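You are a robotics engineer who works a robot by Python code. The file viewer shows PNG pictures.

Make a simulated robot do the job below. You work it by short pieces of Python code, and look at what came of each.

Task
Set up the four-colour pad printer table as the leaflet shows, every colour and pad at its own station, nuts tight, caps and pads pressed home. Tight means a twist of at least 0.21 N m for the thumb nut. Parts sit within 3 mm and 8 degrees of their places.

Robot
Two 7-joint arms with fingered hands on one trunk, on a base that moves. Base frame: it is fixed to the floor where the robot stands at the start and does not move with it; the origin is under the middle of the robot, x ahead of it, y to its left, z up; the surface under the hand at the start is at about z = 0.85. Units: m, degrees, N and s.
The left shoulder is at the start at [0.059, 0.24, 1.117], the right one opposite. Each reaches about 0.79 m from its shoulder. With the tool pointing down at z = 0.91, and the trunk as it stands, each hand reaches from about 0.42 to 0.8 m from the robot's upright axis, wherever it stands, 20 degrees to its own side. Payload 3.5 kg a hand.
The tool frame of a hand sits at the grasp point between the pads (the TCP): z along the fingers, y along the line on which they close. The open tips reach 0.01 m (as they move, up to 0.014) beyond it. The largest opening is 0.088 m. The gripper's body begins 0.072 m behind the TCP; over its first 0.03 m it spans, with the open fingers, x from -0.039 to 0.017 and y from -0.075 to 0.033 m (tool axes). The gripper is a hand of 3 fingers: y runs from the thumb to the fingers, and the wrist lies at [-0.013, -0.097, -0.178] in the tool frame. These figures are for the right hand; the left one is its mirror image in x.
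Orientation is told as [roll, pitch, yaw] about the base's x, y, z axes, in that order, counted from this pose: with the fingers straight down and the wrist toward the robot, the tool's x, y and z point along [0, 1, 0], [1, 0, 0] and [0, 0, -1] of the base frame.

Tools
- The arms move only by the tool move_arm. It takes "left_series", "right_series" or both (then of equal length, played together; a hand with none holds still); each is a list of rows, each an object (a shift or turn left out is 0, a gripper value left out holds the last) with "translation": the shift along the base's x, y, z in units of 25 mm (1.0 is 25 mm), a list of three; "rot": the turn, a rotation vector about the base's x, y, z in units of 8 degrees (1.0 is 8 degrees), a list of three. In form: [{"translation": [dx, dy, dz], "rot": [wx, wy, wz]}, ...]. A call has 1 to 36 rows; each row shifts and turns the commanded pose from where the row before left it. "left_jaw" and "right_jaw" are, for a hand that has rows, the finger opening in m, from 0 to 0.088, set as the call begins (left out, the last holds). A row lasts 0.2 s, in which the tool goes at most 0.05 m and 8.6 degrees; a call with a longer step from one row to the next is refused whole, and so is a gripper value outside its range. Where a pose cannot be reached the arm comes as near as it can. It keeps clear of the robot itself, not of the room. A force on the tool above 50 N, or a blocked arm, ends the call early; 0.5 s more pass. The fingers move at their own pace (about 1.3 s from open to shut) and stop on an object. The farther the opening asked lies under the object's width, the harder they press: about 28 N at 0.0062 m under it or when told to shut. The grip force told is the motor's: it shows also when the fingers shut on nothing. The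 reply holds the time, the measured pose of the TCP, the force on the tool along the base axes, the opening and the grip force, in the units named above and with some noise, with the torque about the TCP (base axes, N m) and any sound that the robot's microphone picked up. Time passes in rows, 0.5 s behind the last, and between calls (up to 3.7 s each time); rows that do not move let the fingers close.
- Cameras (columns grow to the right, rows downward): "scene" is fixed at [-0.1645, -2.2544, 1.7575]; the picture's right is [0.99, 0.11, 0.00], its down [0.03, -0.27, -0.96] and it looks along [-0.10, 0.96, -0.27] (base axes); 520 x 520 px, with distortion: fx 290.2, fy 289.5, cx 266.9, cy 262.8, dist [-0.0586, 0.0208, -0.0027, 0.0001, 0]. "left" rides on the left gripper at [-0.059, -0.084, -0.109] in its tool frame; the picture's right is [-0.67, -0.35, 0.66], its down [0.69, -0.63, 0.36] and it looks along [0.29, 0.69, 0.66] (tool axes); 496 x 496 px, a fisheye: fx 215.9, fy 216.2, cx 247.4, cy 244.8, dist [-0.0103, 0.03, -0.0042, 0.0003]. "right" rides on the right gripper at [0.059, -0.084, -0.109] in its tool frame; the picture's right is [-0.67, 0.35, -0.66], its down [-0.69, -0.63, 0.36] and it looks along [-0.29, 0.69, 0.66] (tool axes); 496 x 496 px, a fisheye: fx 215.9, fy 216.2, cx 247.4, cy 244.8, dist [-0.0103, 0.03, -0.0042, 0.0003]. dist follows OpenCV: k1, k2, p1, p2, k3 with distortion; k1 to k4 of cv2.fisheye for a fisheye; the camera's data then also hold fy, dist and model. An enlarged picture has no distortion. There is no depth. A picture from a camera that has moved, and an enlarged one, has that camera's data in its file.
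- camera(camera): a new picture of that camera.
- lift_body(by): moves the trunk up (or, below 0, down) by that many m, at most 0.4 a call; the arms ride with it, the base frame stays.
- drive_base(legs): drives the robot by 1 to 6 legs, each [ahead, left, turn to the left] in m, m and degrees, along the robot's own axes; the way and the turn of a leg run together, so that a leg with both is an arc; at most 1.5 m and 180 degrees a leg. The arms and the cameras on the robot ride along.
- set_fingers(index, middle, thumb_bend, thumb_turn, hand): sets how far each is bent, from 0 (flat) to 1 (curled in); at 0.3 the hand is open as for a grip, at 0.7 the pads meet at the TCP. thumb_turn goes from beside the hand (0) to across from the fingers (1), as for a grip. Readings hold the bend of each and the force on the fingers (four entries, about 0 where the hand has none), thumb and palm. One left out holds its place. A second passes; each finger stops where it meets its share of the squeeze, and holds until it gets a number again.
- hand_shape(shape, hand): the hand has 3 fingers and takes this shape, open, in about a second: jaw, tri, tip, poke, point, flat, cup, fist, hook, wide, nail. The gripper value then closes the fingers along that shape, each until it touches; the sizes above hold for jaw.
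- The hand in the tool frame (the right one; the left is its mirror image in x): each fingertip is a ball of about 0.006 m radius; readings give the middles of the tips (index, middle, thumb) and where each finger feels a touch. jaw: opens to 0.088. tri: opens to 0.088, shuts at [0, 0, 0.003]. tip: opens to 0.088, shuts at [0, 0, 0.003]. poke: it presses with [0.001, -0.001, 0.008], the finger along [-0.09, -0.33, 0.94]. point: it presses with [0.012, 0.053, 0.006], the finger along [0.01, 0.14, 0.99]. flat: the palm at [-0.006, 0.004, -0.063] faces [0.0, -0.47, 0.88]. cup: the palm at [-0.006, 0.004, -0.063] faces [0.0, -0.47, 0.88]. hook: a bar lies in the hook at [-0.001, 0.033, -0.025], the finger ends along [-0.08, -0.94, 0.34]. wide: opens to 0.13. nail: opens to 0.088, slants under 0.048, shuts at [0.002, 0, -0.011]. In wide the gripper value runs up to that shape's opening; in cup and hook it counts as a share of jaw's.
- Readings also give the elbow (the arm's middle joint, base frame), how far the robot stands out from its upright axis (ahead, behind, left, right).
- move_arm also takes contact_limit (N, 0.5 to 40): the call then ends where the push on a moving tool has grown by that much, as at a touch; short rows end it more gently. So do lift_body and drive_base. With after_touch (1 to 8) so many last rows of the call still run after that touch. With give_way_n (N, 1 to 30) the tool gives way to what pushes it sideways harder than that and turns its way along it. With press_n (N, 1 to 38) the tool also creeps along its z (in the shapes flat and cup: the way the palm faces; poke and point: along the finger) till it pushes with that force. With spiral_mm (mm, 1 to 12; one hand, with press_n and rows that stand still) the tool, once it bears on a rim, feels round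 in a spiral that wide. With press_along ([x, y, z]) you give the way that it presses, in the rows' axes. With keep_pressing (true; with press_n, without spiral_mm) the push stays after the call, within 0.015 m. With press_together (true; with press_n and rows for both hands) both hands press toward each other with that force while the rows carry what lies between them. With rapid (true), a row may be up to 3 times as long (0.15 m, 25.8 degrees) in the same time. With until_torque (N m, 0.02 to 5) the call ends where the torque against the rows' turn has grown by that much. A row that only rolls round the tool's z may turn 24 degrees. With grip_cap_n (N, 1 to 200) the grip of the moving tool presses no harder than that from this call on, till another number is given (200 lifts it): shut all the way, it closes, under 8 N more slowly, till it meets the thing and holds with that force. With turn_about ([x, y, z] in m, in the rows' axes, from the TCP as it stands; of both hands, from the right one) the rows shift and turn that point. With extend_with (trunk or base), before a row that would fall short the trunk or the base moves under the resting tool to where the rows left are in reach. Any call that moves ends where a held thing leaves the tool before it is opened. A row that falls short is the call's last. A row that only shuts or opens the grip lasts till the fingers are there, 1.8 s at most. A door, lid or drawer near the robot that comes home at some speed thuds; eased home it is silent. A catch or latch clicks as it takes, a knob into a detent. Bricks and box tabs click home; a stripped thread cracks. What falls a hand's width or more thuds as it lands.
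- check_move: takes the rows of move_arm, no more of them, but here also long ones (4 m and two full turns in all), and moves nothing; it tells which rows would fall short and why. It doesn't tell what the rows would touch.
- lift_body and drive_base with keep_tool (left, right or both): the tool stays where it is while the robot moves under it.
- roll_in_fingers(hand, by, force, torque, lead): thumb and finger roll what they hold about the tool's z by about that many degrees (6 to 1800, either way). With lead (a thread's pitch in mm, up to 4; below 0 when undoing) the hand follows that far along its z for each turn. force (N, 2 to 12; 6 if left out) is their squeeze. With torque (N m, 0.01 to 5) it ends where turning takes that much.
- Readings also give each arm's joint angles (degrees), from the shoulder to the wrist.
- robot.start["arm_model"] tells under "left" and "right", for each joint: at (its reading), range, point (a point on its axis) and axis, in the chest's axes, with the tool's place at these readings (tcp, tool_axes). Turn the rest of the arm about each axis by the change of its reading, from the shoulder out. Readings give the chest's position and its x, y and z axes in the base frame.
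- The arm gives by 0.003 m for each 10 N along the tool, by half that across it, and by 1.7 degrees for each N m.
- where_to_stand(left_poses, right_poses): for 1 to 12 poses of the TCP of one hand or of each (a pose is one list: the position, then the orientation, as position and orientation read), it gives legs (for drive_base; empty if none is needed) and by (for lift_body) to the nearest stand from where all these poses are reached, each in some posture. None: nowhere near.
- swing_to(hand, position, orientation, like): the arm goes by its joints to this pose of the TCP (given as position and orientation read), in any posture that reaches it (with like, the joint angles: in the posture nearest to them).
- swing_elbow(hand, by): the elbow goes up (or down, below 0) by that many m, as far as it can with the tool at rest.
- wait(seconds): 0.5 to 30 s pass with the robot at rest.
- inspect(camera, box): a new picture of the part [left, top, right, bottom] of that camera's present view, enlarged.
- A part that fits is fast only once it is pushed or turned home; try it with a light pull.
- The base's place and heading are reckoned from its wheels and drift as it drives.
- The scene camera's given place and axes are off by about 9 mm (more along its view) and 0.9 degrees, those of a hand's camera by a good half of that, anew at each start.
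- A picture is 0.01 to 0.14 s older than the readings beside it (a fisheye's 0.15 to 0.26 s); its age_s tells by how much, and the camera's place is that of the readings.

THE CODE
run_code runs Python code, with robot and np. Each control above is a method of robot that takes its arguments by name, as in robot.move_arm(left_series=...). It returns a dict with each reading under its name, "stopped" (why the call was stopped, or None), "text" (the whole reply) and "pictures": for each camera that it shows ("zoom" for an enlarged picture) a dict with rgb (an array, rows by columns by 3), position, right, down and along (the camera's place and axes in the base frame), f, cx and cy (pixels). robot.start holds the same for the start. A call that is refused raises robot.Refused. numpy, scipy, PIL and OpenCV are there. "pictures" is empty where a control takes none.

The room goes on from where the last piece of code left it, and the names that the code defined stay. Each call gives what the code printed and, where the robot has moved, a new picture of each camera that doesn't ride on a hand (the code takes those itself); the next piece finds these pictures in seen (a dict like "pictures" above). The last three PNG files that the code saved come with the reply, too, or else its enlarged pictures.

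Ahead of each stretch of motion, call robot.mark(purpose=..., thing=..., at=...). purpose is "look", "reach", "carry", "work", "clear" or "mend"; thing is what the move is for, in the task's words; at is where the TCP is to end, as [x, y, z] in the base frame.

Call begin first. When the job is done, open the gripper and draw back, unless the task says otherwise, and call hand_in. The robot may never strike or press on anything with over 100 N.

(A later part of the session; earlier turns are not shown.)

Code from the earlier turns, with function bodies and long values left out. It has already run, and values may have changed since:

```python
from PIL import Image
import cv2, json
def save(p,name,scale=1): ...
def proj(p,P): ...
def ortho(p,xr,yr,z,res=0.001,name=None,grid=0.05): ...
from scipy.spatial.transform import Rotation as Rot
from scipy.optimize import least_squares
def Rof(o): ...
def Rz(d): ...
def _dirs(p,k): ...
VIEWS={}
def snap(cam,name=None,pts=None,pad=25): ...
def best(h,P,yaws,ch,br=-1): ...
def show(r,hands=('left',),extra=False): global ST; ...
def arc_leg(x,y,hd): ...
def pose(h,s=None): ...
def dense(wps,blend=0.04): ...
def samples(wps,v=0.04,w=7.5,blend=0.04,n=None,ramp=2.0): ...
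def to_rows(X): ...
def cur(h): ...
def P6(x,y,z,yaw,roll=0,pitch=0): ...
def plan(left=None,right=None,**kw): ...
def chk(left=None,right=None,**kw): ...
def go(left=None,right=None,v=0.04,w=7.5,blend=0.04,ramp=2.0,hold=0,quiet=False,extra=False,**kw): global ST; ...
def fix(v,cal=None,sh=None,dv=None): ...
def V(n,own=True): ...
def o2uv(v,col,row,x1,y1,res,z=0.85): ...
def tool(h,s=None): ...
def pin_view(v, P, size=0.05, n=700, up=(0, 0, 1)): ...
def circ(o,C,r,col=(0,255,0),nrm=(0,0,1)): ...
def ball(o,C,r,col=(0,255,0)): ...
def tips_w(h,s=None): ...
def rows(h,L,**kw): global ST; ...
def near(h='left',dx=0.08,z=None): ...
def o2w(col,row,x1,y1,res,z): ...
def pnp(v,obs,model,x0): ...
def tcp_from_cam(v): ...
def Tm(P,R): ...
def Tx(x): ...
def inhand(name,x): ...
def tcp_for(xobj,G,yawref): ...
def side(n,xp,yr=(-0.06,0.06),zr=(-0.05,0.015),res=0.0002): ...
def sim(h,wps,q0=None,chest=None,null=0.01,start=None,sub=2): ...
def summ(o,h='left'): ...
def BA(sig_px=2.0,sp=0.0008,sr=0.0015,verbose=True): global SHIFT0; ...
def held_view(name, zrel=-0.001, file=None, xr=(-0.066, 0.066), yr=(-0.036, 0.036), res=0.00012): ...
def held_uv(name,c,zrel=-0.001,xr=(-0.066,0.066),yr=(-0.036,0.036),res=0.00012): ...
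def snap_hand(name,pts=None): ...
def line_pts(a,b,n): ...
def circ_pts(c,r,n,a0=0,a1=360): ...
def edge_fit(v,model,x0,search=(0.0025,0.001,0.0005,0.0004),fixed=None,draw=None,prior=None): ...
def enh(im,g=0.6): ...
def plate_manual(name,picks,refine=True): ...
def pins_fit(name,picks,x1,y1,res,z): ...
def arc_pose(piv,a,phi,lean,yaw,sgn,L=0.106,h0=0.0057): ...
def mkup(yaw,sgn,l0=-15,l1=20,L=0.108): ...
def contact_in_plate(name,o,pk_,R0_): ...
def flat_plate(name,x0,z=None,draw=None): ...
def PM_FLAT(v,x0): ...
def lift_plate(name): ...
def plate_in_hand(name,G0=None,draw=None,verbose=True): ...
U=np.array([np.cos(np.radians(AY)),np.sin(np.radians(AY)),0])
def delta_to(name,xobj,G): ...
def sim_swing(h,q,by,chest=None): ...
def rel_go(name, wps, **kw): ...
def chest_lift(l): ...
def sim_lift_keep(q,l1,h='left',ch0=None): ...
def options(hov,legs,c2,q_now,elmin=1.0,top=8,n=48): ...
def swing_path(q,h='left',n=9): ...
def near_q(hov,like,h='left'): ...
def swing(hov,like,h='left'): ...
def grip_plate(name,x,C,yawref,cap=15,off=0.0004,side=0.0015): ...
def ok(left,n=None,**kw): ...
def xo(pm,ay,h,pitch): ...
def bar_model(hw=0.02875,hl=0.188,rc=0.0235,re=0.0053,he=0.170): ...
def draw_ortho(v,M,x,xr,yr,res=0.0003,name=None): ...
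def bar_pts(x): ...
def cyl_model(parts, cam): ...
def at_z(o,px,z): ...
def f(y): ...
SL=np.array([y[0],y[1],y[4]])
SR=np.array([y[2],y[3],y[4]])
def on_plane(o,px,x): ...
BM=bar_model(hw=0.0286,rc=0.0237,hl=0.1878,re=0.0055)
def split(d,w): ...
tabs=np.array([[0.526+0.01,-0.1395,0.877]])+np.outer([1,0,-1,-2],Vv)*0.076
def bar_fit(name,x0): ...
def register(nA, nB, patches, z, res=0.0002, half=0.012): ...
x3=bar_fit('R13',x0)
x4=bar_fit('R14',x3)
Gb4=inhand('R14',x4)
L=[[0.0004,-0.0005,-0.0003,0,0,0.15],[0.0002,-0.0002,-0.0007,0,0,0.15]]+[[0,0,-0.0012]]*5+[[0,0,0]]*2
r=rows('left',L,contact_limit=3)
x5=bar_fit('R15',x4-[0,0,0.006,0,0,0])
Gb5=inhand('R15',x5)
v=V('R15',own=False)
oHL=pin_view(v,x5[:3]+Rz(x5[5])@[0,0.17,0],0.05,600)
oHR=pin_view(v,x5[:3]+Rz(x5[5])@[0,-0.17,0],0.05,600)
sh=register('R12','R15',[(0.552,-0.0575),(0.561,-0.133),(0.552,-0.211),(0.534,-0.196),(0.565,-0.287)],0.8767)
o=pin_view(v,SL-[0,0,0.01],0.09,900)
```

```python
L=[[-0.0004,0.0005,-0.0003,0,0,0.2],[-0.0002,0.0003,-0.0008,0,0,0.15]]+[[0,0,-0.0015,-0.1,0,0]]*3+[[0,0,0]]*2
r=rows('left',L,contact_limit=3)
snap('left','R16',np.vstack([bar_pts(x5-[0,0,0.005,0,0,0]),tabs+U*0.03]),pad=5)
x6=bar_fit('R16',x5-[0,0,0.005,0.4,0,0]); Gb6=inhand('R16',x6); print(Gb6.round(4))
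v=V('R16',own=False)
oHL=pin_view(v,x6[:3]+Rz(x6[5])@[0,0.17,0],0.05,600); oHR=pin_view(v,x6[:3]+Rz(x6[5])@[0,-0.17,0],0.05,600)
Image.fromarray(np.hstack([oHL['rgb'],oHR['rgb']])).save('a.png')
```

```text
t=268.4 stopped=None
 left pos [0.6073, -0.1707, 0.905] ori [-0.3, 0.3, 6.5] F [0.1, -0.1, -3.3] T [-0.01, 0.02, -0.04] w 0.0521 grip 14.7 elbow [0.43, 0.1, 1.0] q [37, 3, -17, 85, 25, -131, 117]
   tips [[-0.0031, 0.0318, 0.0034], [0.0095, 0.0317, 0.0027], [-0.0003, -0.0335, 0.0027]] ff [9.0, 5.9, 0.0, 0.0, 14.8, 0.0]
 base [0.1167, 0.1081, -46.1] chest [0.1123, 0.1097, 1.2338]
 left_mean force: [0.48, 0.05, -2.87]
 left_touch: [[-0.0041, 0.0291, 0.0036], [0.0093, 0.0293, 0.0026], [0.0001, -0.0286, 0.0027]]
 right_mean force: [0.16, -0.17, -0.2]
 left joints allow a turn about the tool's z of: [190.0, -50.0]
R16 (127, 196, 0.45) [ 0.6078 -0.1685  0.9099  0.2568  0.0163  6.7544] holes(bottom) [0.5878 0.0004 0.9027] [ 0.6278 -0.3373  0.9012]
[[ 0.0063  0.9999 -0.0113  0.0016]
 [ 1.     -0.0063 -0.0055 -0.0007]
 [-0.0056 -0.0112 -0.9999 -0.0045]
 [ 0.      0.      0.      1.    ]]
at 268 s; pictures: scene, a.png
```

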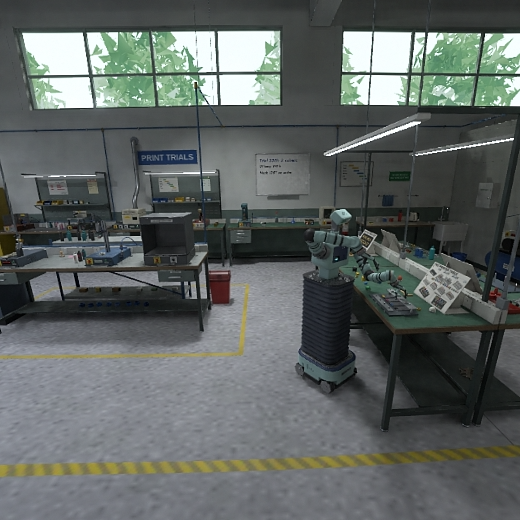

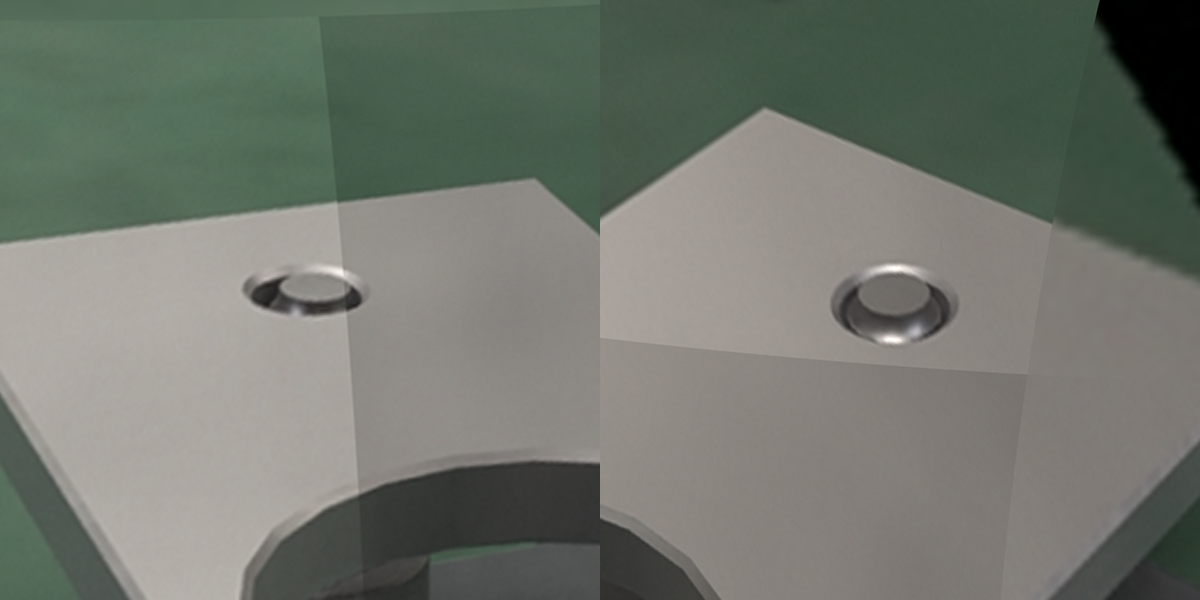

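```python
L=[[0.0001,0,-0.002,0,0,-0.1]]+[[0,0,-0.003]]*4+[[0,0,-0.002],[0,0,-0.0012],[0,0,-0.0008]]+[[0,0,0]]*2
r=rows('left',L,contact_limit=4)
nut1=np.array([0.712,-0.26,0.86])
snap('left','R17',np.vstack([bar_pts(x6-[0,0,0.017,0,0,0]),[nut1]]),pad=8)
x7=bar_fit('R17',x6-[0,0,0.017,0.2,0,0]); print(inhand('R17',x7).round(4))
v=V('R17',own=False)
oHL=pin_view(v,x7[:3]+Rz(x7[5])@[0,0.17,0],0.07,600); oHR=pin_view(v,x7[:3]+Rz(x7[5])@[0,-0.17,0],0.07,600)
Image.fromarray(np.hstack([oHL['rgb'],oHR['rgb']])).save('a.png')
oN=[pin_view(V(n,own=False),nut1,0.06,600) for n in('R13','R17','K13')]
Image.fromarray(np.hstack([o['rgb'] for o in oN])).save('b.png')
```

```text
t=270.7 stopped=stopped in row 9 (left hand): the force on the tool changed by as much as was asked; the commanded pose now lies on the row's line, as far along as the tool got
 left pos [0.608, -0.1685, 0.889] ori [-0.7, 0.3, 6.4] F [-0.6, 0.6, -0.7] T [0.04, -0.01, -0.04] w 0.0519 grip 15.0 elbow [0.44, 0.1, 0.99] q [36, 4, -19, 83, 26, -128, 119]
   tips [[-0.0031, 0.0318, 0.0034], [0.0095, 0.0317, 0.0027], [-0.0003, -0.0335, 0.0027]] ff [9.1, 6.0, 0.0, 0.0, 14.8, 0.0]
 base [0.1167, 0.1081, -46.1] chest [0.1121, 0.1099, 1.2337]
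 left_touch: [[-0.0034, 0.029, 0.0031], [0.0084, 0.0289, 0.0037], [0.0003, -0.0285, 0.0024]]
 left joints allow a turn about the tool's z of: [180.0, -60.0]
 stopped in row 9 (left hand): the force on the tool changed by as much as was asked; the commanded pose now lies on the row's line, as far along as the tool got
R17 (164, 196, 0.36) [ 0.6072 -0.1676  0.8928  0.0635  1.1565  6.7892] holes(bottom) [0.5869 0.0012 0.885 ] [ 0.6271 -0.3364  0.8846]
[[ 0.0075  0.9999 -0.0139  0.0018]
 [ 0.9998 -0.0072  0.0159 -0.0001]
 [ 0.0158 -0.014  -0.9998 -0.0048]
 [ 0.      0.      0.      1.    ]]
at 271 s; pictures: scene, a.png, b.png
```

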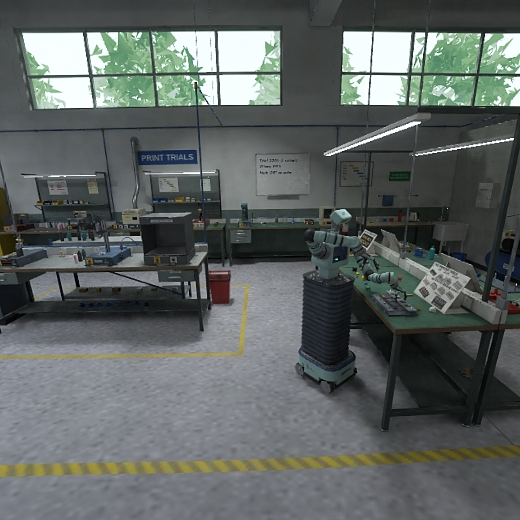

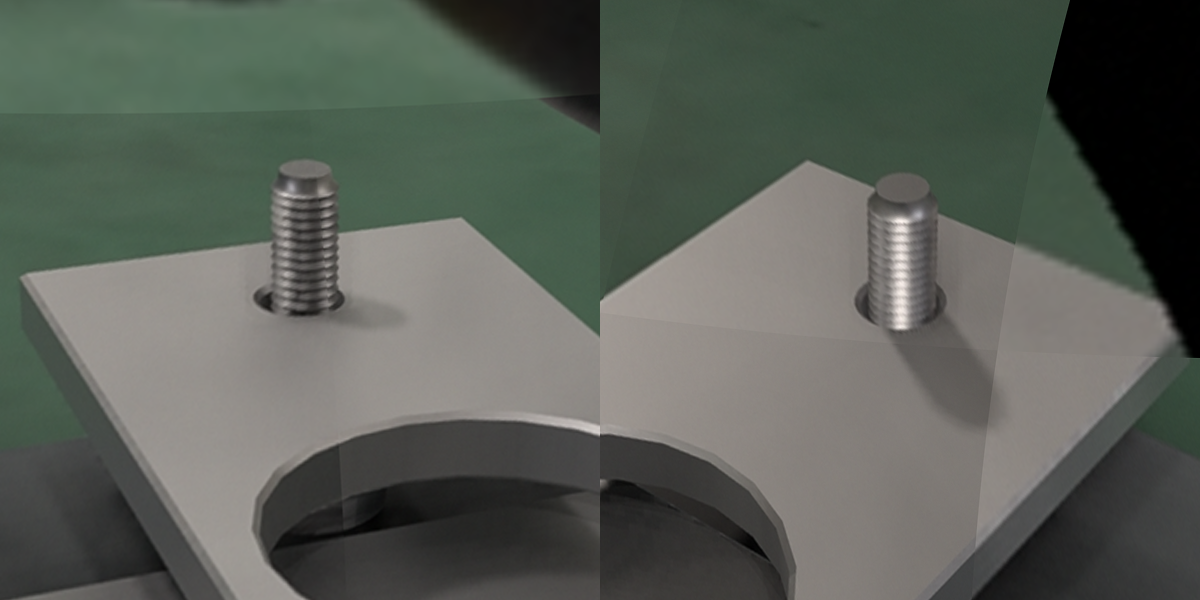

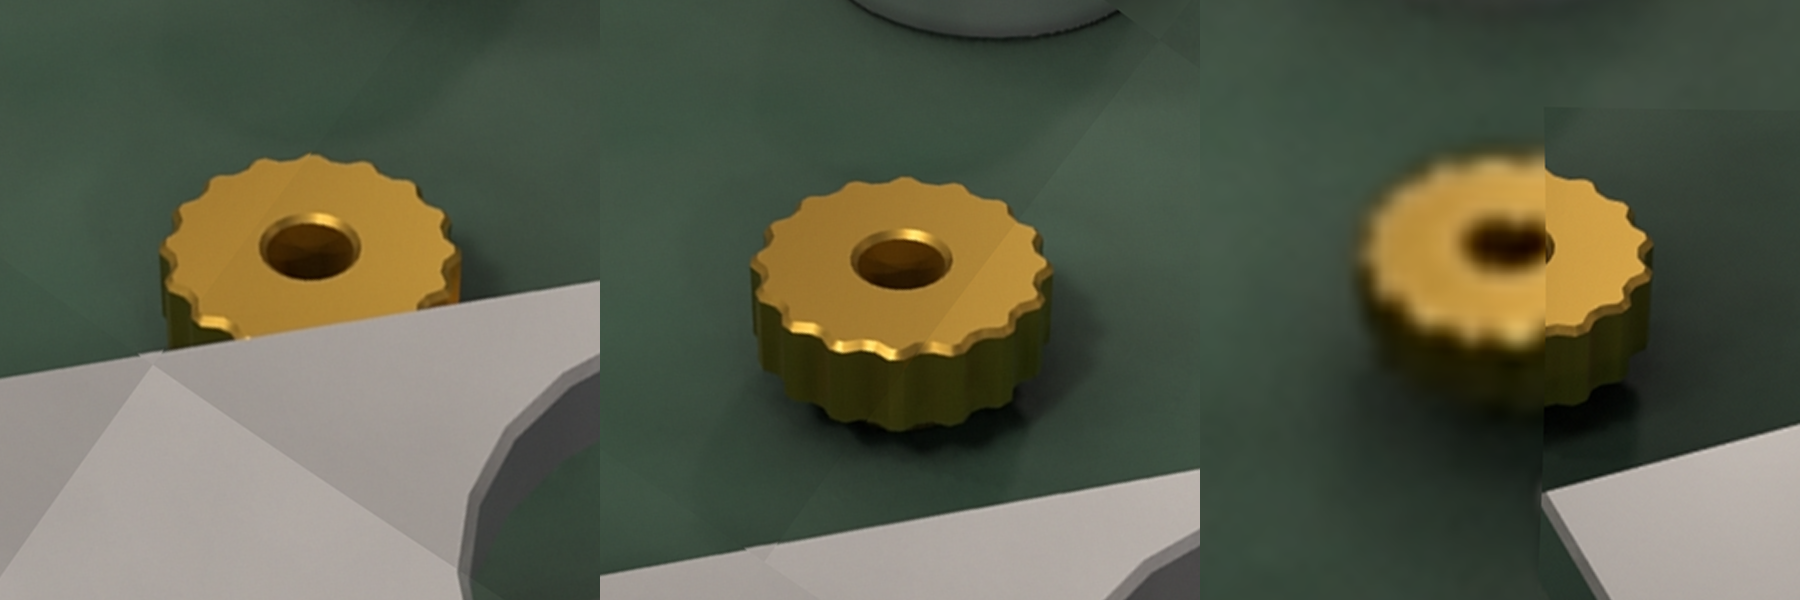

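```python
def rayv(o,px):
    d=o['along']+(px[0]-o['cx'])/o['f']*o['right']+(px[1]-o['cy'])/o['f']*o['down']; return o['position'],d/np.linalg.norm(d)
def tri2(rs):
    A=np.zeros((3,3)); bb=np.zeros(3)
    for p,d in rs: M=np.eye(3)-np.outer(d,d); A+=M; bb+=M@p
    X=np.linalg.solve(A,bb); return X,[round(float(np.linalg.norm(np.cross(X-p,d)))*1e3,2) for p,d in rs]
N1,e=tri2([rayv(oN[0],(310,246)),rayv(oN[1],(301,259)),rayv(oN[2],(305,243))]); print(N1,e)
o=oN[1]; dist=np.linalg.norm(N1-o['position']); ppm=o['f']/dist/1000; el=np.arcsin((o['position'][2]-N1[2])/dist); print('dia',303/ppm,'hole',101/ppm,'disc thick',(431-352)/ppm/np.cos(el),np.degrees(el))
for yw in (6,-20,-45):
    W=[P6(0.608,-0.1685,0.925,6),P6(0.68,-0.235,0.93,(yw+6)/2),P6(*N1[:2],0.90,yw),P6(*N1[:2],0.864,yw),P6(*N1[:2],0.90,yw),P6(0.68,-0.29,0.935,yw),P6(0.627,-0.3375,0.935,yw),P6(0.627,-0.3375,0.905,yw)]
    print(yw,summ(sim('left',W)),ok(W))
```

```text
[ 0.71442341 -0.2610773   0.86434996] [0.51, 1.13, 0.63]
dia 30.2241305411514 hole 10.0747101803838 disc thick 9.778514954091845 36.305570900938314
6 minmarg 10 err 0.120 maxdq 30 elbow min [0.44 0.1  1.  ] end q [ 84.   2. -90.  12.  87. -82. 113.] elbow [ 0.45 -0.03  1.17] (False, 'left hand would fall short: row 6, 10, 11 (row 6: the arm is stretched; short by 0.017 m and 0.0 degrees; the last pose is in reach with the trunk moved by -0.2 m; with extend_with the robot looks for a place from which the rows are in reach)')
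-20 minmarg 4 err 0.002 maxdq 10 elbow min [0.44 0.1  1.  ] end q [ 80.  -5. -35.   6.  29. -64.  82.] elbow [ 0.43 -0.04  1.17] (True, 'every row is in reach')
-45 minmarg 27 err 0.000 maxdq 8 elbow min [0.44 0.1  1.  ] end q [ 66.   8. -36.  38.  39. -67.  57.] elbow [0.48 0.01 1.12] (True, 'every row is in reach')
at 271 s; pictures: scene
```

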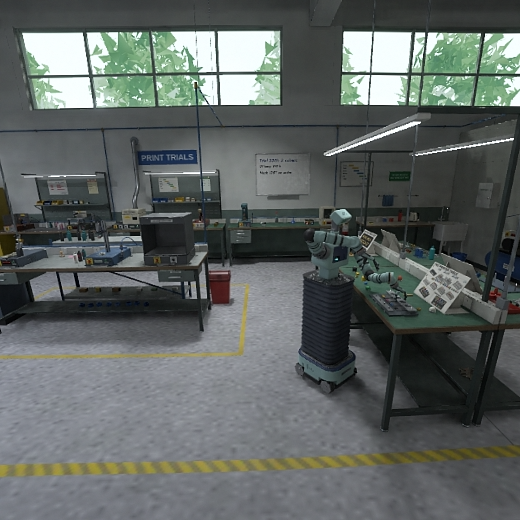

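```python
robot.mark(purpose='clear',thing='holder bar',at=[0.608,-0.1685,0.915])
r=rows('left',[[0,0,0]]*3+[[0,0,0.006],[0,0,0.014]],left_jaw=0.068,quiet=True)
robot.mark(purpose='reach',thing='thumb nut',at=[float(N1[0]),float(N1[1]),0.862])
W=[P6(0.615,-0.175,0.925,3),P6(0.68,-0.232,0.928,-22),P6(*N1[:2],0.90,-42)]
o=ok(W); print(o)
if o[0]:
    go(W,v=0.035,blend=0.03,quiet=True)
    r=robot.hand_shape(shape='tip',hand='left'); show(r,extra=True)
    P,R=tool('left')
    v=snap('left','N0',[N1,P,P+R@[0,0.05,0],P+R@[0,-0.05,0],SR],pad=25); save(v,'b.png',0.33)
    ortho(V('N0',own=False),(0.685,0.745),(-0.29,-0.23),0.8643,res=0.0001,grid=0.01,name='a.png')
```

```text
(True, 'every row is in reach')
t=276.2 stopped=None
 left pos [0.7155, -0.2616, 0.8984] ori [0.1, 0.0, -41.9] F [0.2, -0.1, 0.1] T [-0.02, 0.01, 0.02] w 0.0823 grip 0.2 elbow [0.53, 0.08, 1.09] q [58, 20, -31, 49, 43, -69, 52]
   tips [[-0.0013, 0.049, 0.0033], [0.0078, -0.0035, -0.0381], [-0.0002, -0.0498, 0.0016]] ff [0.0, 0.0, 0.0, 0.0, 0.1, 0.1]
 base [0.1167, 0.1081, -46.1] chest [0.1129, 0.1091, 1.2347]
at 276 s; pictures: scene, b.png, a.png
```

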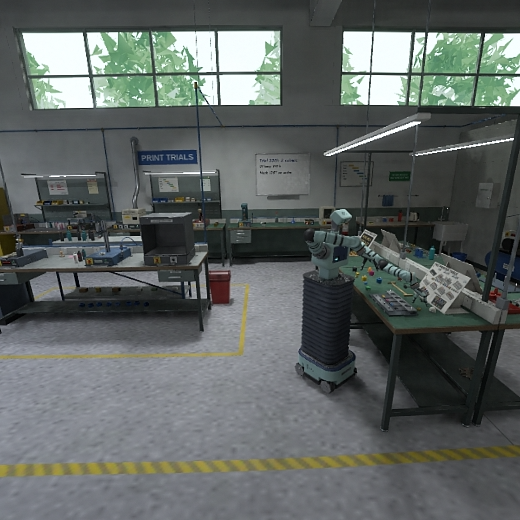

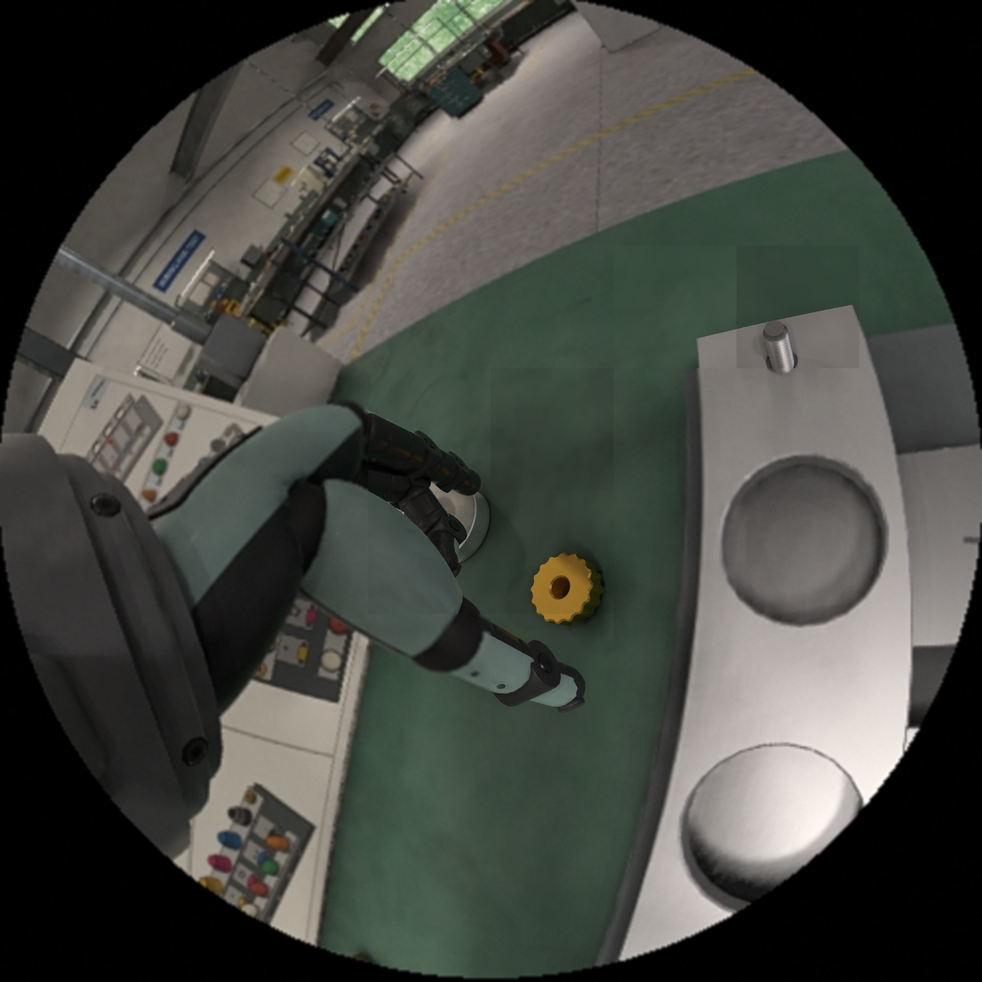

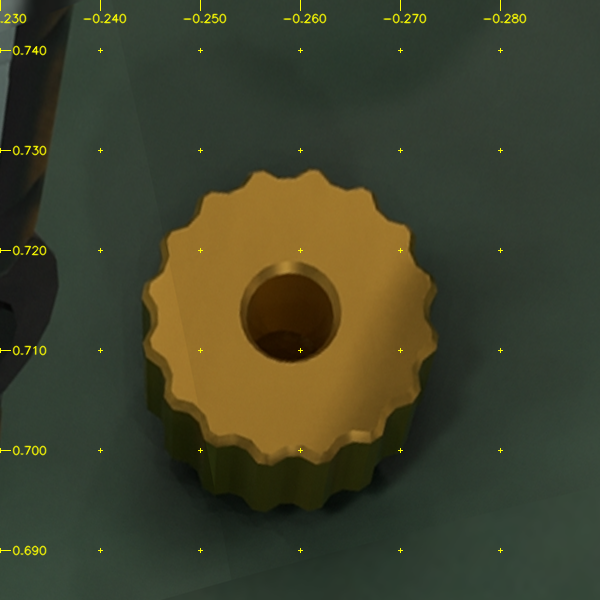

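```python
N1=np.array([0.7138,-0.2590,0.8643]); R=Rof(np.array([0,0,-42.]))
g=N1-R@[-0.0006,-0.0003,0]
rel_go('N0',[P6(g[0],g[1],0.878,-42),P6(g[0],g[1],0.8635,-42)],v=0.012,blend=0.008,left_jaw=0.046,quiet=True)
r=rows('left',[[0,0,0]]*5,left_jaw=0.0,grip_cap_n=9)
if r['left_finger_force']<7: r=rows('left',[[0,0,0]]*3)
if r['left_finger_force']>=7 and r['left_width']>0.018:
    robot.mark(purpose='carry',thing='thumb nut',at=[0.627,-0.3375,0.92])
    W=[P6(g[0],g[1],0.895,-42),P6(0.69,-0.282,0.928,-42),P6(0.6272,-0.337,0.932,-42)]
    o=ok(W,v=0.025); print(o)
    if o[0]:
        go(W,v=0.025,blend=0.025,hold=2,extra=True)
        P,R=tool('left')
        v=snap('left','N1',[P,SR,SR-[0,0,0.017]],pad=25)
        o1=pin_view(V('N1',own=False),P-[0,0,0.015],0.08,900); Image.fromarray(o1['rgb']).save('a.png')
```

```text
t=280.0 stopped=None
 left pos [0.7131, -0.2625, 0.8644] ori [0.1, 0.0, -41.9] F [0.2, 0.1, -0.2] T [-0.02, -0.01, 0.0] w 0.0232 grip 9.7 elbow [0.52, 0.07, 1.09] q [58, 18, -33, 42, 40, -62, 50]
   tips [[-0.0004, 0.0172, 0.0039], [0.0065, -0.0027, -0.0482], [-0.0004, -0.0201, 0.0016]] ff [8.6, 0.1, 0.1, 0.0, 8.5, 0.1]
 base [0.1167, 0.1081, -46.1] chest [0.1128, 0.1091, 1.2347]
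 left_mean force: [-0.02, -0.1, 0.24]
 left_touch: [[-0.0003, 0.0138, 0.0045], None, [0.0, -0.0162, 0.0019]]
 right_mean force: [-0.04, 0.11, 0.0]
 left joints allow a turn about the tool's z of: [30.0, -30.0]
(True, 'every row is in reach')
t=283.1 stopped=None
 left pos [0.6255, -0.3329, 0.9312] ori [-0.2, -0.4, -42.2] F [-0.1, 0.3, -0.3] T [0.02, 0.03, -0.02] w 0.0231 grip 8.7 elbow [0.49, 0.02, 1.11] q [65, 10, -34, 47, 39, -77, 64]
   tips [[-0.0004, 0.0172, 0.0039], [0.007, -0.002, -0.0495], [-0.0004, -0.0201, 0.0016]] ff [8.5, 0.1, 0.1, 0.0, 8.4, 0.0]
 base [0.1167, 0.1081, -46.1] chest [0.112, 0.1078, 1.2341]
 left_mean force: [-0.27, -0.11, -0.46]
 left_touch: [[0.0003, 0.0141, 0.0034], None, [-0.0005, -0.016, 0.0023]]
 right_mean force: [0.09, -0.29, 0.18]
 left joints allow a turn about the tool's z of: [50.0, -30.0]
at 283 s; pictures: scene, a.png
```

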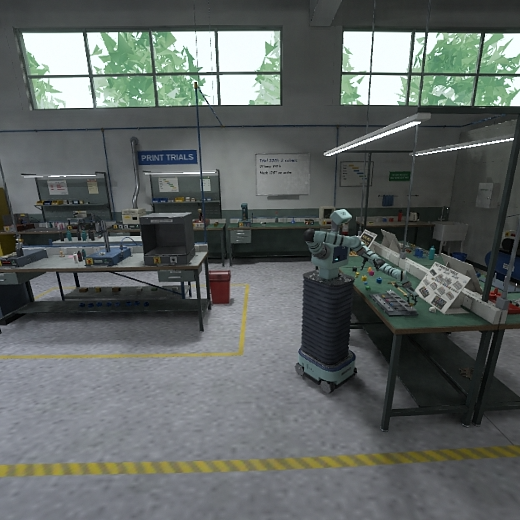

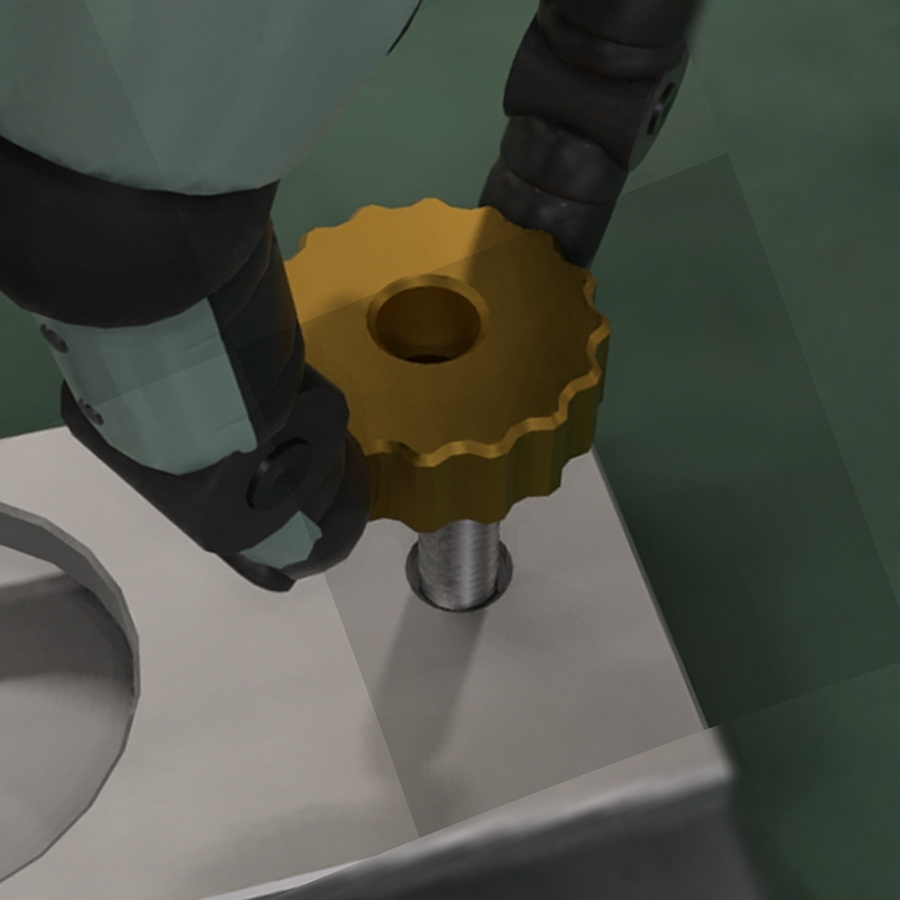

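```python
def circ_fit(o,sets,x0,fixed=()):
    # sets: list of (radius, dz, pixel list); radius 0 = centre point. x=[x,y,z,rx,ry]
    fr=[i for i in range(5) if i not in fixed]; x0=np.array(x0,float)
    def f(y):
        x=x0.copy(); x[fr]=y; R=Rot.from_euler('xy',x[3:],degrees=True).as_matrix(); n=R[:,2]; e=[]
        for r_,dz,px in sets:
            c=x[:3]+n*dz
            for p in px:
                if r_==0: e+=list((proj(o,c[None])[0]-p)*np.linalg.norm(c-o['position'])/o['f']*1e3)
                else:
                    p0,d=rayv(o,p); Q=p0+d*((c-p0)@n)/(d@n); e.append((np.linalg.norm(Q-c)-r_)*1e3)
        return e
    s=least_squares(f,x0[fr],x_scale=np.array([.001]*3+[1]*2)[fr]); x=x0.copy(); x[fr]=s.x; return x,np.round(s.fun,2)
xn,e=circ_fit(o1,[(0,0,[(428,319)]),(0.00505,0,[(366,320),(490,319),(428,275),(428,363)]),(0.0151,-0.0006,[(432,198),(370,205),(307,233),(592,279),(610,330),(600,383),(563,426),(501,456),(431,466),(367,455)])],[*P,0,0]); print(xn.round(4),e)
Pc,Rc=tcp_from_cam(VIEWS['N1']); print('in hand',(Rc.T@(xn[:3]-Pc)).round(4),Pc.round(4))
xs,e=circ_fit(o1,[(0.0055,0,[(405,570),(513,570),(459,613)])],[*SR[:2],0.8930,0,0],fixed=(2,3,4)); print(xs.round(4),e)
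print(at_z(o1,(459,570),0.893).round(4), at_z(o1,(458.5,572),0.893).round(4))
```

```text
[ 0.6273 -0.3315  0.9316  2.2381  0.5548] [ 0.1  -0.02  0.18 -0.    0.04 -0.12  0.15 -0.01 -0.23 -0.1  -0.02  0.11  0.1   0.02  0.06 -0.12]
in hand [ 0.001  -0.0003  0.    ] [ 0.6268 -0.3324  0.9316]
[ 0.6288 -0.3343  0.893   0.      0.    ] [-0.09 -0.09  0.01]
[ 0.6284 -0.3343  0.893 ] [ 0.6282 -0.3342  0.893 ]
at 283 s; pictures: none, as the robot has not moved
```

```python
robot.mark(purpose='carry',thing='thumb nut',at=[0.627,-0.336,0.921])
L=[[0.0007,-0.0018,-0.002],[0.0005,-0.0012,-0.0025]]+[[0,0,-0.002]]+[[0,0,-0.001]]*8+[[0,0,0]]*2
r=rows('left',L,contact_limit=2.5)
P,R=tool('left'); snap('left','N2',[P,SR,SR-[0,0,0.017]],pad=25)
o2=pin_view(V('N2',own=False),P-[0,0,0.012],0.07,900); Image.fromarray(enh(o2['rgb'],0.85)).save('a.png')
```

```text
t=285.9 stopped=None
 left pos [0.6293, -0.3384, 0.92] ori [-0.2, -0.4, -42.2] F [-0.6, 0.0, -0.2] T [-0.01, 0.0, 0.0] w 0.0231 grip 8.9 elbow [0.49, 0.02, 1.11] q [66, 8, -35, 42, 38, -73, 62]
   tips [[-0.0004, 0.0172, 0.0039], [0.007, -0.002, -0.0495], [-0.0004, -0.0201, 0.0016]] ff [8.4, 0.0, 0.0, 0.1, 8.9, 0.1]
 base [0.1166, 0.1081, -46.1] chest [0.1118, 0.1079, 1.2341]
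 left_mean force: [-1.03, -0.09, 0.14]
 left_touch: [[0.0001, 0.0143, 0.0049], None, [-0.0004, -0.0161, 0.0024]]
 right_mean force: [-0.29, 0.34, 0.1]
 left joints allow a turn about the tool's z of: [40.0, -20.0]
at 286 s; pictures: scene, a.png
```

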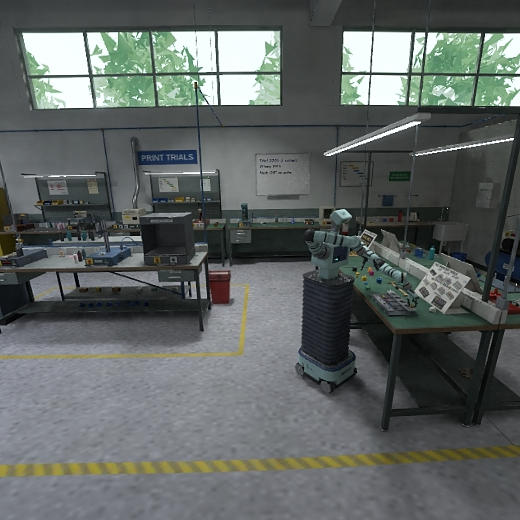

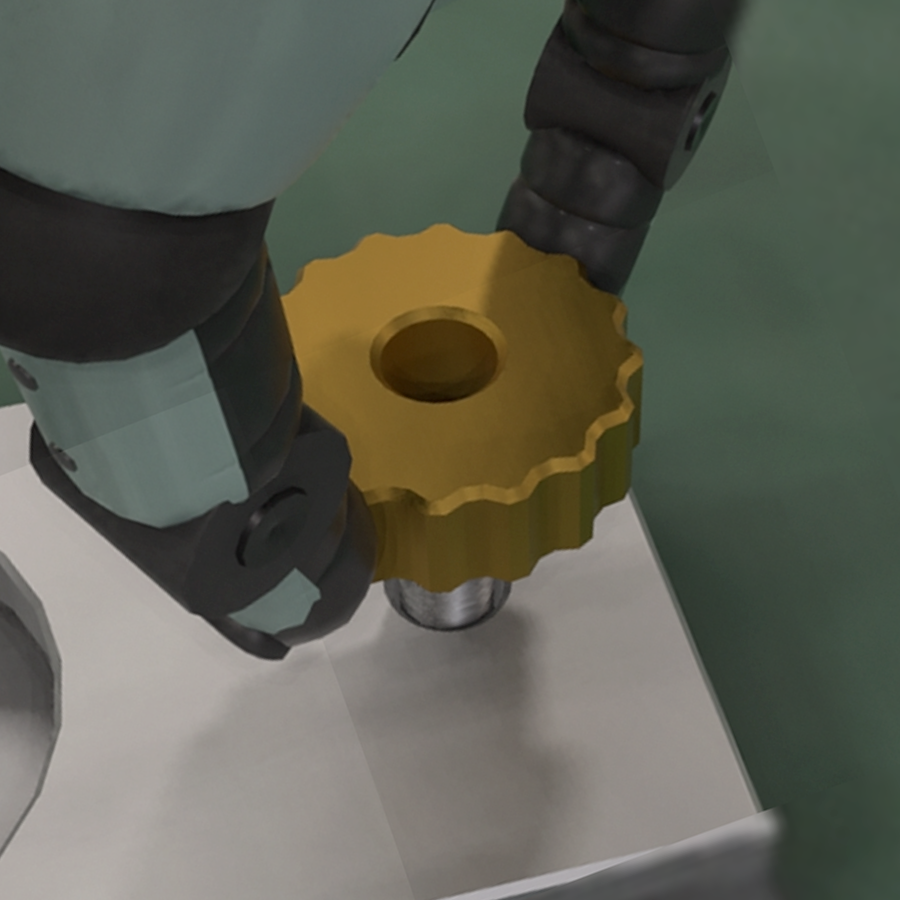

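```python
r=rows('left',[[-0.0003,0,0]]+[[0,0,0]]*4,press_n=2)
P,R=tool('left'); snap('left','N3',[P,SR,SR-[0,0,0.017]],pad=25)
o3=pin_view(V('N3',own=False),P-[0,0,0.012],0.07,900); Image.fromarray(enh(o3['rgb'],0.85)).save('a.png')
```

```text
t=287.1 stopped=None
 left pos [0.6284, -0.3371, 0.916] ori [-0.2, -0.4, -42.2] F [0.2, -0.4, -0.6] T [0.02, -0.05, -0.03] w 0.0231 grip 9.3 elbow [0.49, 0.02, 1.11] q [66, 8, -35, 42, 38, -72, 62]
   tips [[-0.0004, 0.0172, 0.0039], [0.007, -0.002, -0.0495], [-0.0004, -0.0201, 0.0016]] ff [8.5, 0.0, 0.0, 0.1, 8.8, 0.1]
 base [0.1167, 0.1081, -46.1] chest [0.1118, 0.1078, 1.2341]
 left_mean force: [-0.34, -0.2, -0.68]
 left_touch: [[0.0001, 0.0132, 0.0042], None, [0.0003, -0.0163, 0.0016]]
 right_mean force: [0.03, -0.08, 0.18]
 left joints allow a turn about the tool's z of: [40.0, -20.0]
at 287 s; pictures: scene, a.png
```

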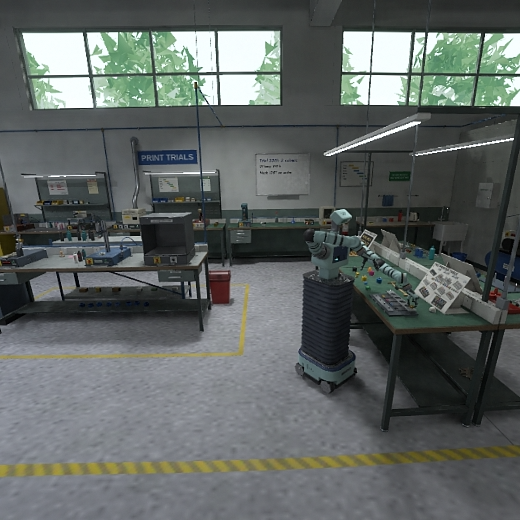

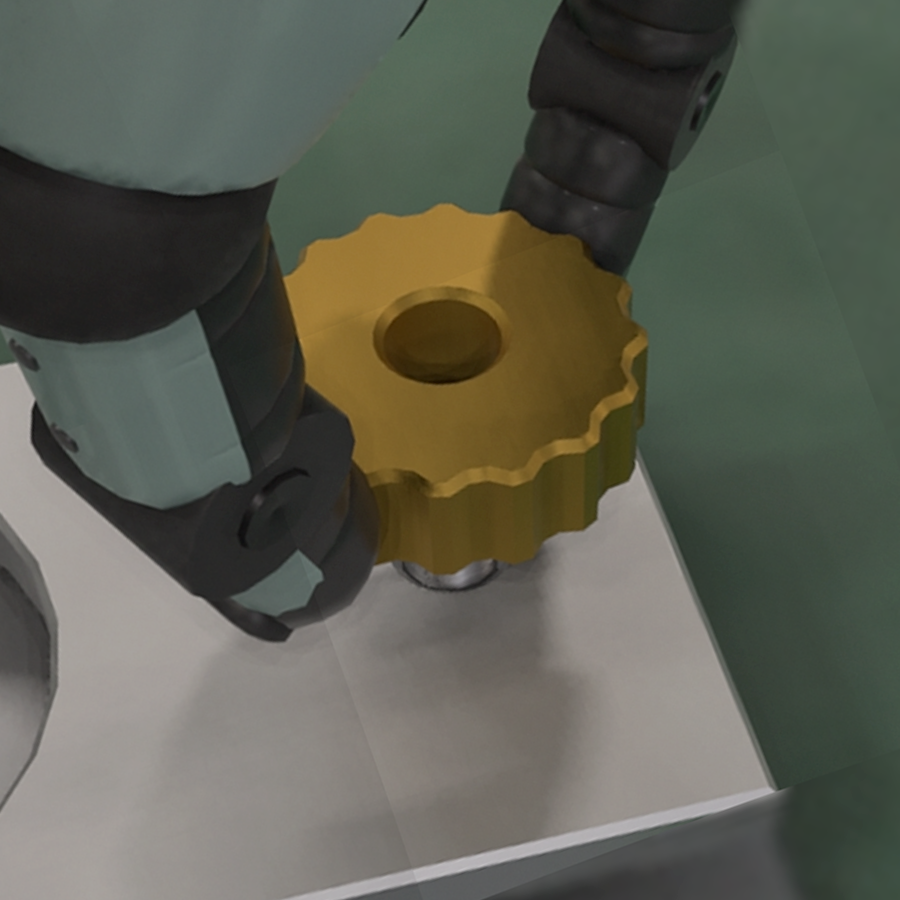

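```python
r=rows('left',[[0,0,-0.0012]]*9+[[0,0,0]]*2,contact_limit=2.5)
P,R=tool('left'); snap('left','N4',[P,SR,SR-[0,0,0.017]],pad=25)
o4=pin_view(V('N4',own=False),P-[0,0,0.012],0.07,900); Image.fromarray(enh(o4['rgb'],0.85)).save('a.png'); print(tcp_from_cam(VIEWS['N4'])[0])
```

```text
t=288.5 stopped=stopped in row 4 (left hand): the force on the tool changed by as much as was asked; the commanded pose now lies on the row's line, as far along as the tool got
 left pos [0.628, -0.3375, 0.9123] ori [-0.2, -0.4, -42.2] F [-1.4, -0.2, 0.2] T [-0.01, 0.01, -0.03] w 0.0226 grip 9.2 elbow [0.48, 0.02, 1.11] q [66, 8, -35, 41, 38, -71, 62]
   tips [[0.0004, 0.017, 0.0028], [0.007, -0.002, -0.0495], [-0.0003, -0.0209, 0.0023]] ff [8.5, 0.0, 0.0, 0.0, 9.5, 0.0]
 base [0.1166, 0.1081, -46.1] chest [0.1116, 0.108, 1.2341]
 left_touch: [[-0.0006, 0.0132, 0.0029], None, [-0.0012, -0.017, 0.0014]]
 left joints allow a turn about the tool's z of: [40.0, -20.0]
 stopped in row 4 (left hand): the force on the tool changed by as much as was asked; the commanded pose now lies on the row's line, as far along as the tool got
[ 0.6292657  -0.33704368  0.91172481]
at 288 s; pictures: scene, a.png
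```

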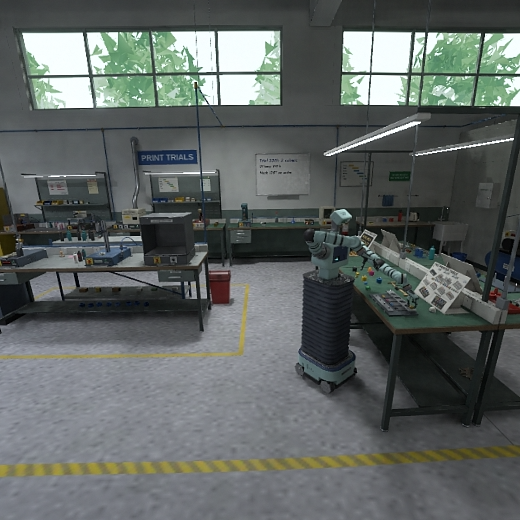

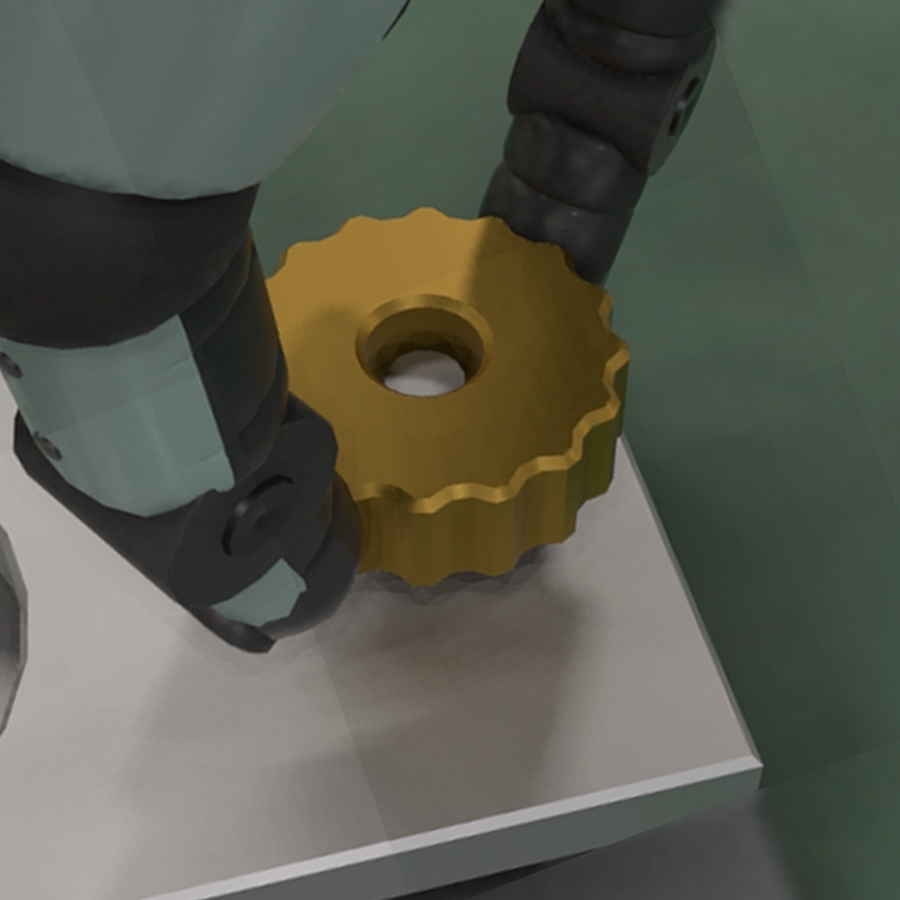

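```python
robot.mark(purpose='work',thing='thumb nut',at=[0.628,-0.3375,0.907])
r=robot.roll_in_fingers(hand='left',by=360,force=6,torque=0.28,lead=1.25); show(r,extra=True)
P,R=tool('left'); snap('left','N5',[P,SR,SR-[0,0,0.017]],pad=25)
o5=pin_view(V('N5',own=False),P-[0,0,0.012],0.07,900); Image.fromarray(enh(o5['rgb'],0.85)).save('a.png'); print(tcp_from_cam(VIEWS['N5'])[0])
```

```text
t=312.9 stopped=None
 left pos [0.6291, -0.3376, 0.9119] ori [-0.2, -0.4, -42.2] F [-0.8, 0.4, -0.5] T [0.0, -0.03, 0.0] w 0.0325 grip 0.0 elbow [0.48, 0.02, 1.11] q [66, 8, -35, 40, 37, -71, 62]
   tips [[-0.0001, 0.0217, 0.004], [0.0065, -0.0031, -0.0433], [0.0007, -0.0244, 0.0026]] ff [0.0, 0.0, 0.0, 0.0, 0.0, 0.1]
 base [0.1167, 0.1081, -46.1] chest [0.1119, 0.1079, 1.2341]
 fingers rolled: 357.0
 strokes: 12
[ 0.63096698 -0.33688788  0.91026965]
at 313 s; pictures: scene, a.png
```

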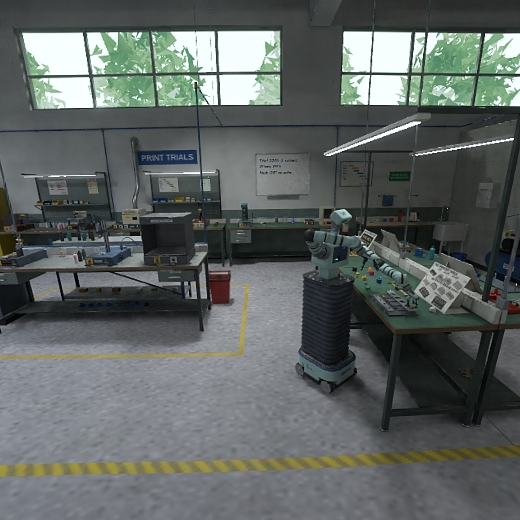

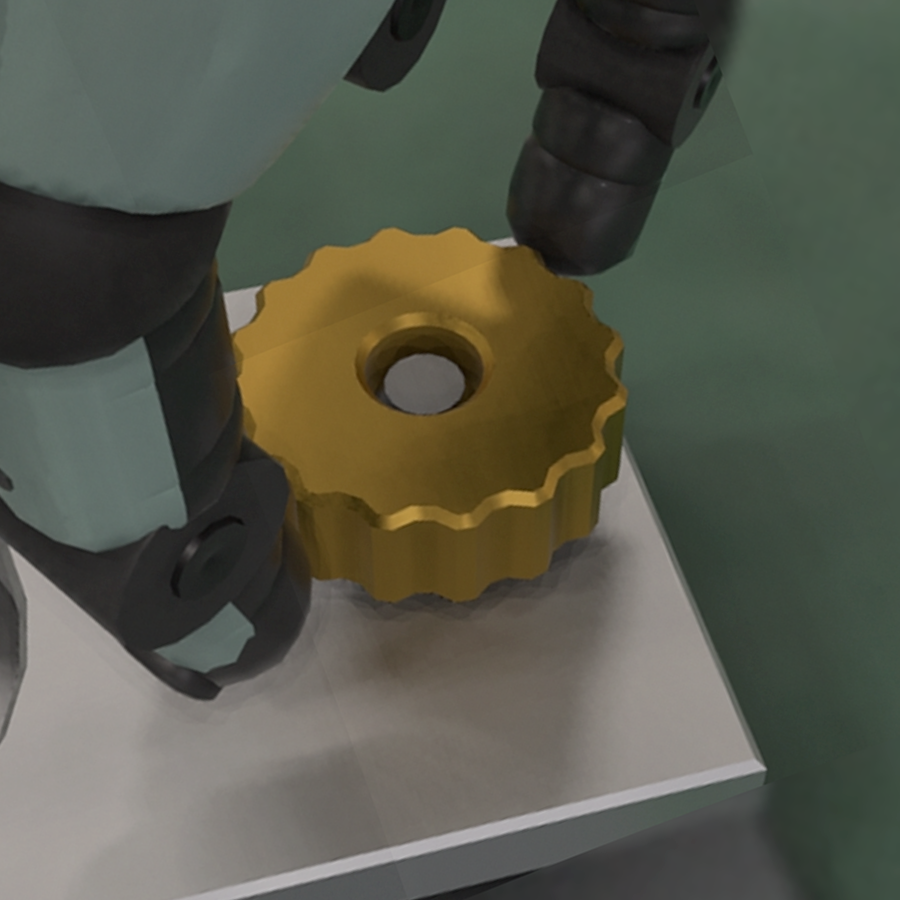

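```python
r=robot.roll_in_fingers(hand='left',by=1800,force=6,torque=0.3,lead=1.25); show(r,extra=True); print(r['text'][:400])
P,R=tool('left'); snap('left','N6',[P,SR,SR-[0,0,0.017]],pad=25)
o6=pin_view(V('N6',own=False),P-[0,0,0.008],0.07,900); Image.fromarray(enh(o6['rgb'],0.85)).save('a.png'); print(tcp_from_cam(VIEWS['N6'])[0])
```

```text
t=370.9 stopped=the arm has no room for the strokes
 left pos [0.6282, -0.3381, 0.9069] ori [-0.1, -0.3, -42.1] F [-0.7, -0.1, 0.1] T [0.02, 0.01, 0.01] w 0.0246 grip 8.6 elbow [0.48, 0.01, 1.11] q [66, 8, -35, 40, 37, -70, 62]
   tips [[-0.0008, 0.0163, 0.0036], [0.0075, -0.0007, -0.0485], [0.0004, -0.0212, 0.0014]] ff [7.9, 0.1, 0.0, 0.0, 8.2, 0.0]
 base [0.1167, 0.1081, -46.1] chest [0.112, 0.1079, 1.2341]
 left_mean force: [0.03, 0.26, 0.02]
 left_touch: [[0.0002, 0.0122, 0.0038], None, [0.0004, -0.0167, 0.0028]]
 right_mean force: [-0.08, -0.13, 0.0]
 fingers rolled: 826.0
 strokes: 25
time_s: 370.9
left_position: [0.6282, -0.3381, 0.9069]
left_orientation: [-0.1, -0.3, -42.1]
left_contact_force: [-0.7, -0.1, 0.1]
left_mean force: [0.03, 0.26, 0.02]
left_wrist_torque: [0.02, 0.01, 0.01]
left_width: 0.0246
left_finger_force: 8.6
left_shape: tip
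left_bend: [0.61, 1.0, 0.56, 1.0]
left_finger forces: [7.9, 0.1, 0.0, 0.0, 8.2, 0.0]
left_fingertips: [[-0.0008, 0.0163, 0.0036], [0.0075
[ 0.6302157  -0.33784326  0.90678404]
at 371 s; pictures: scene, a.png
```

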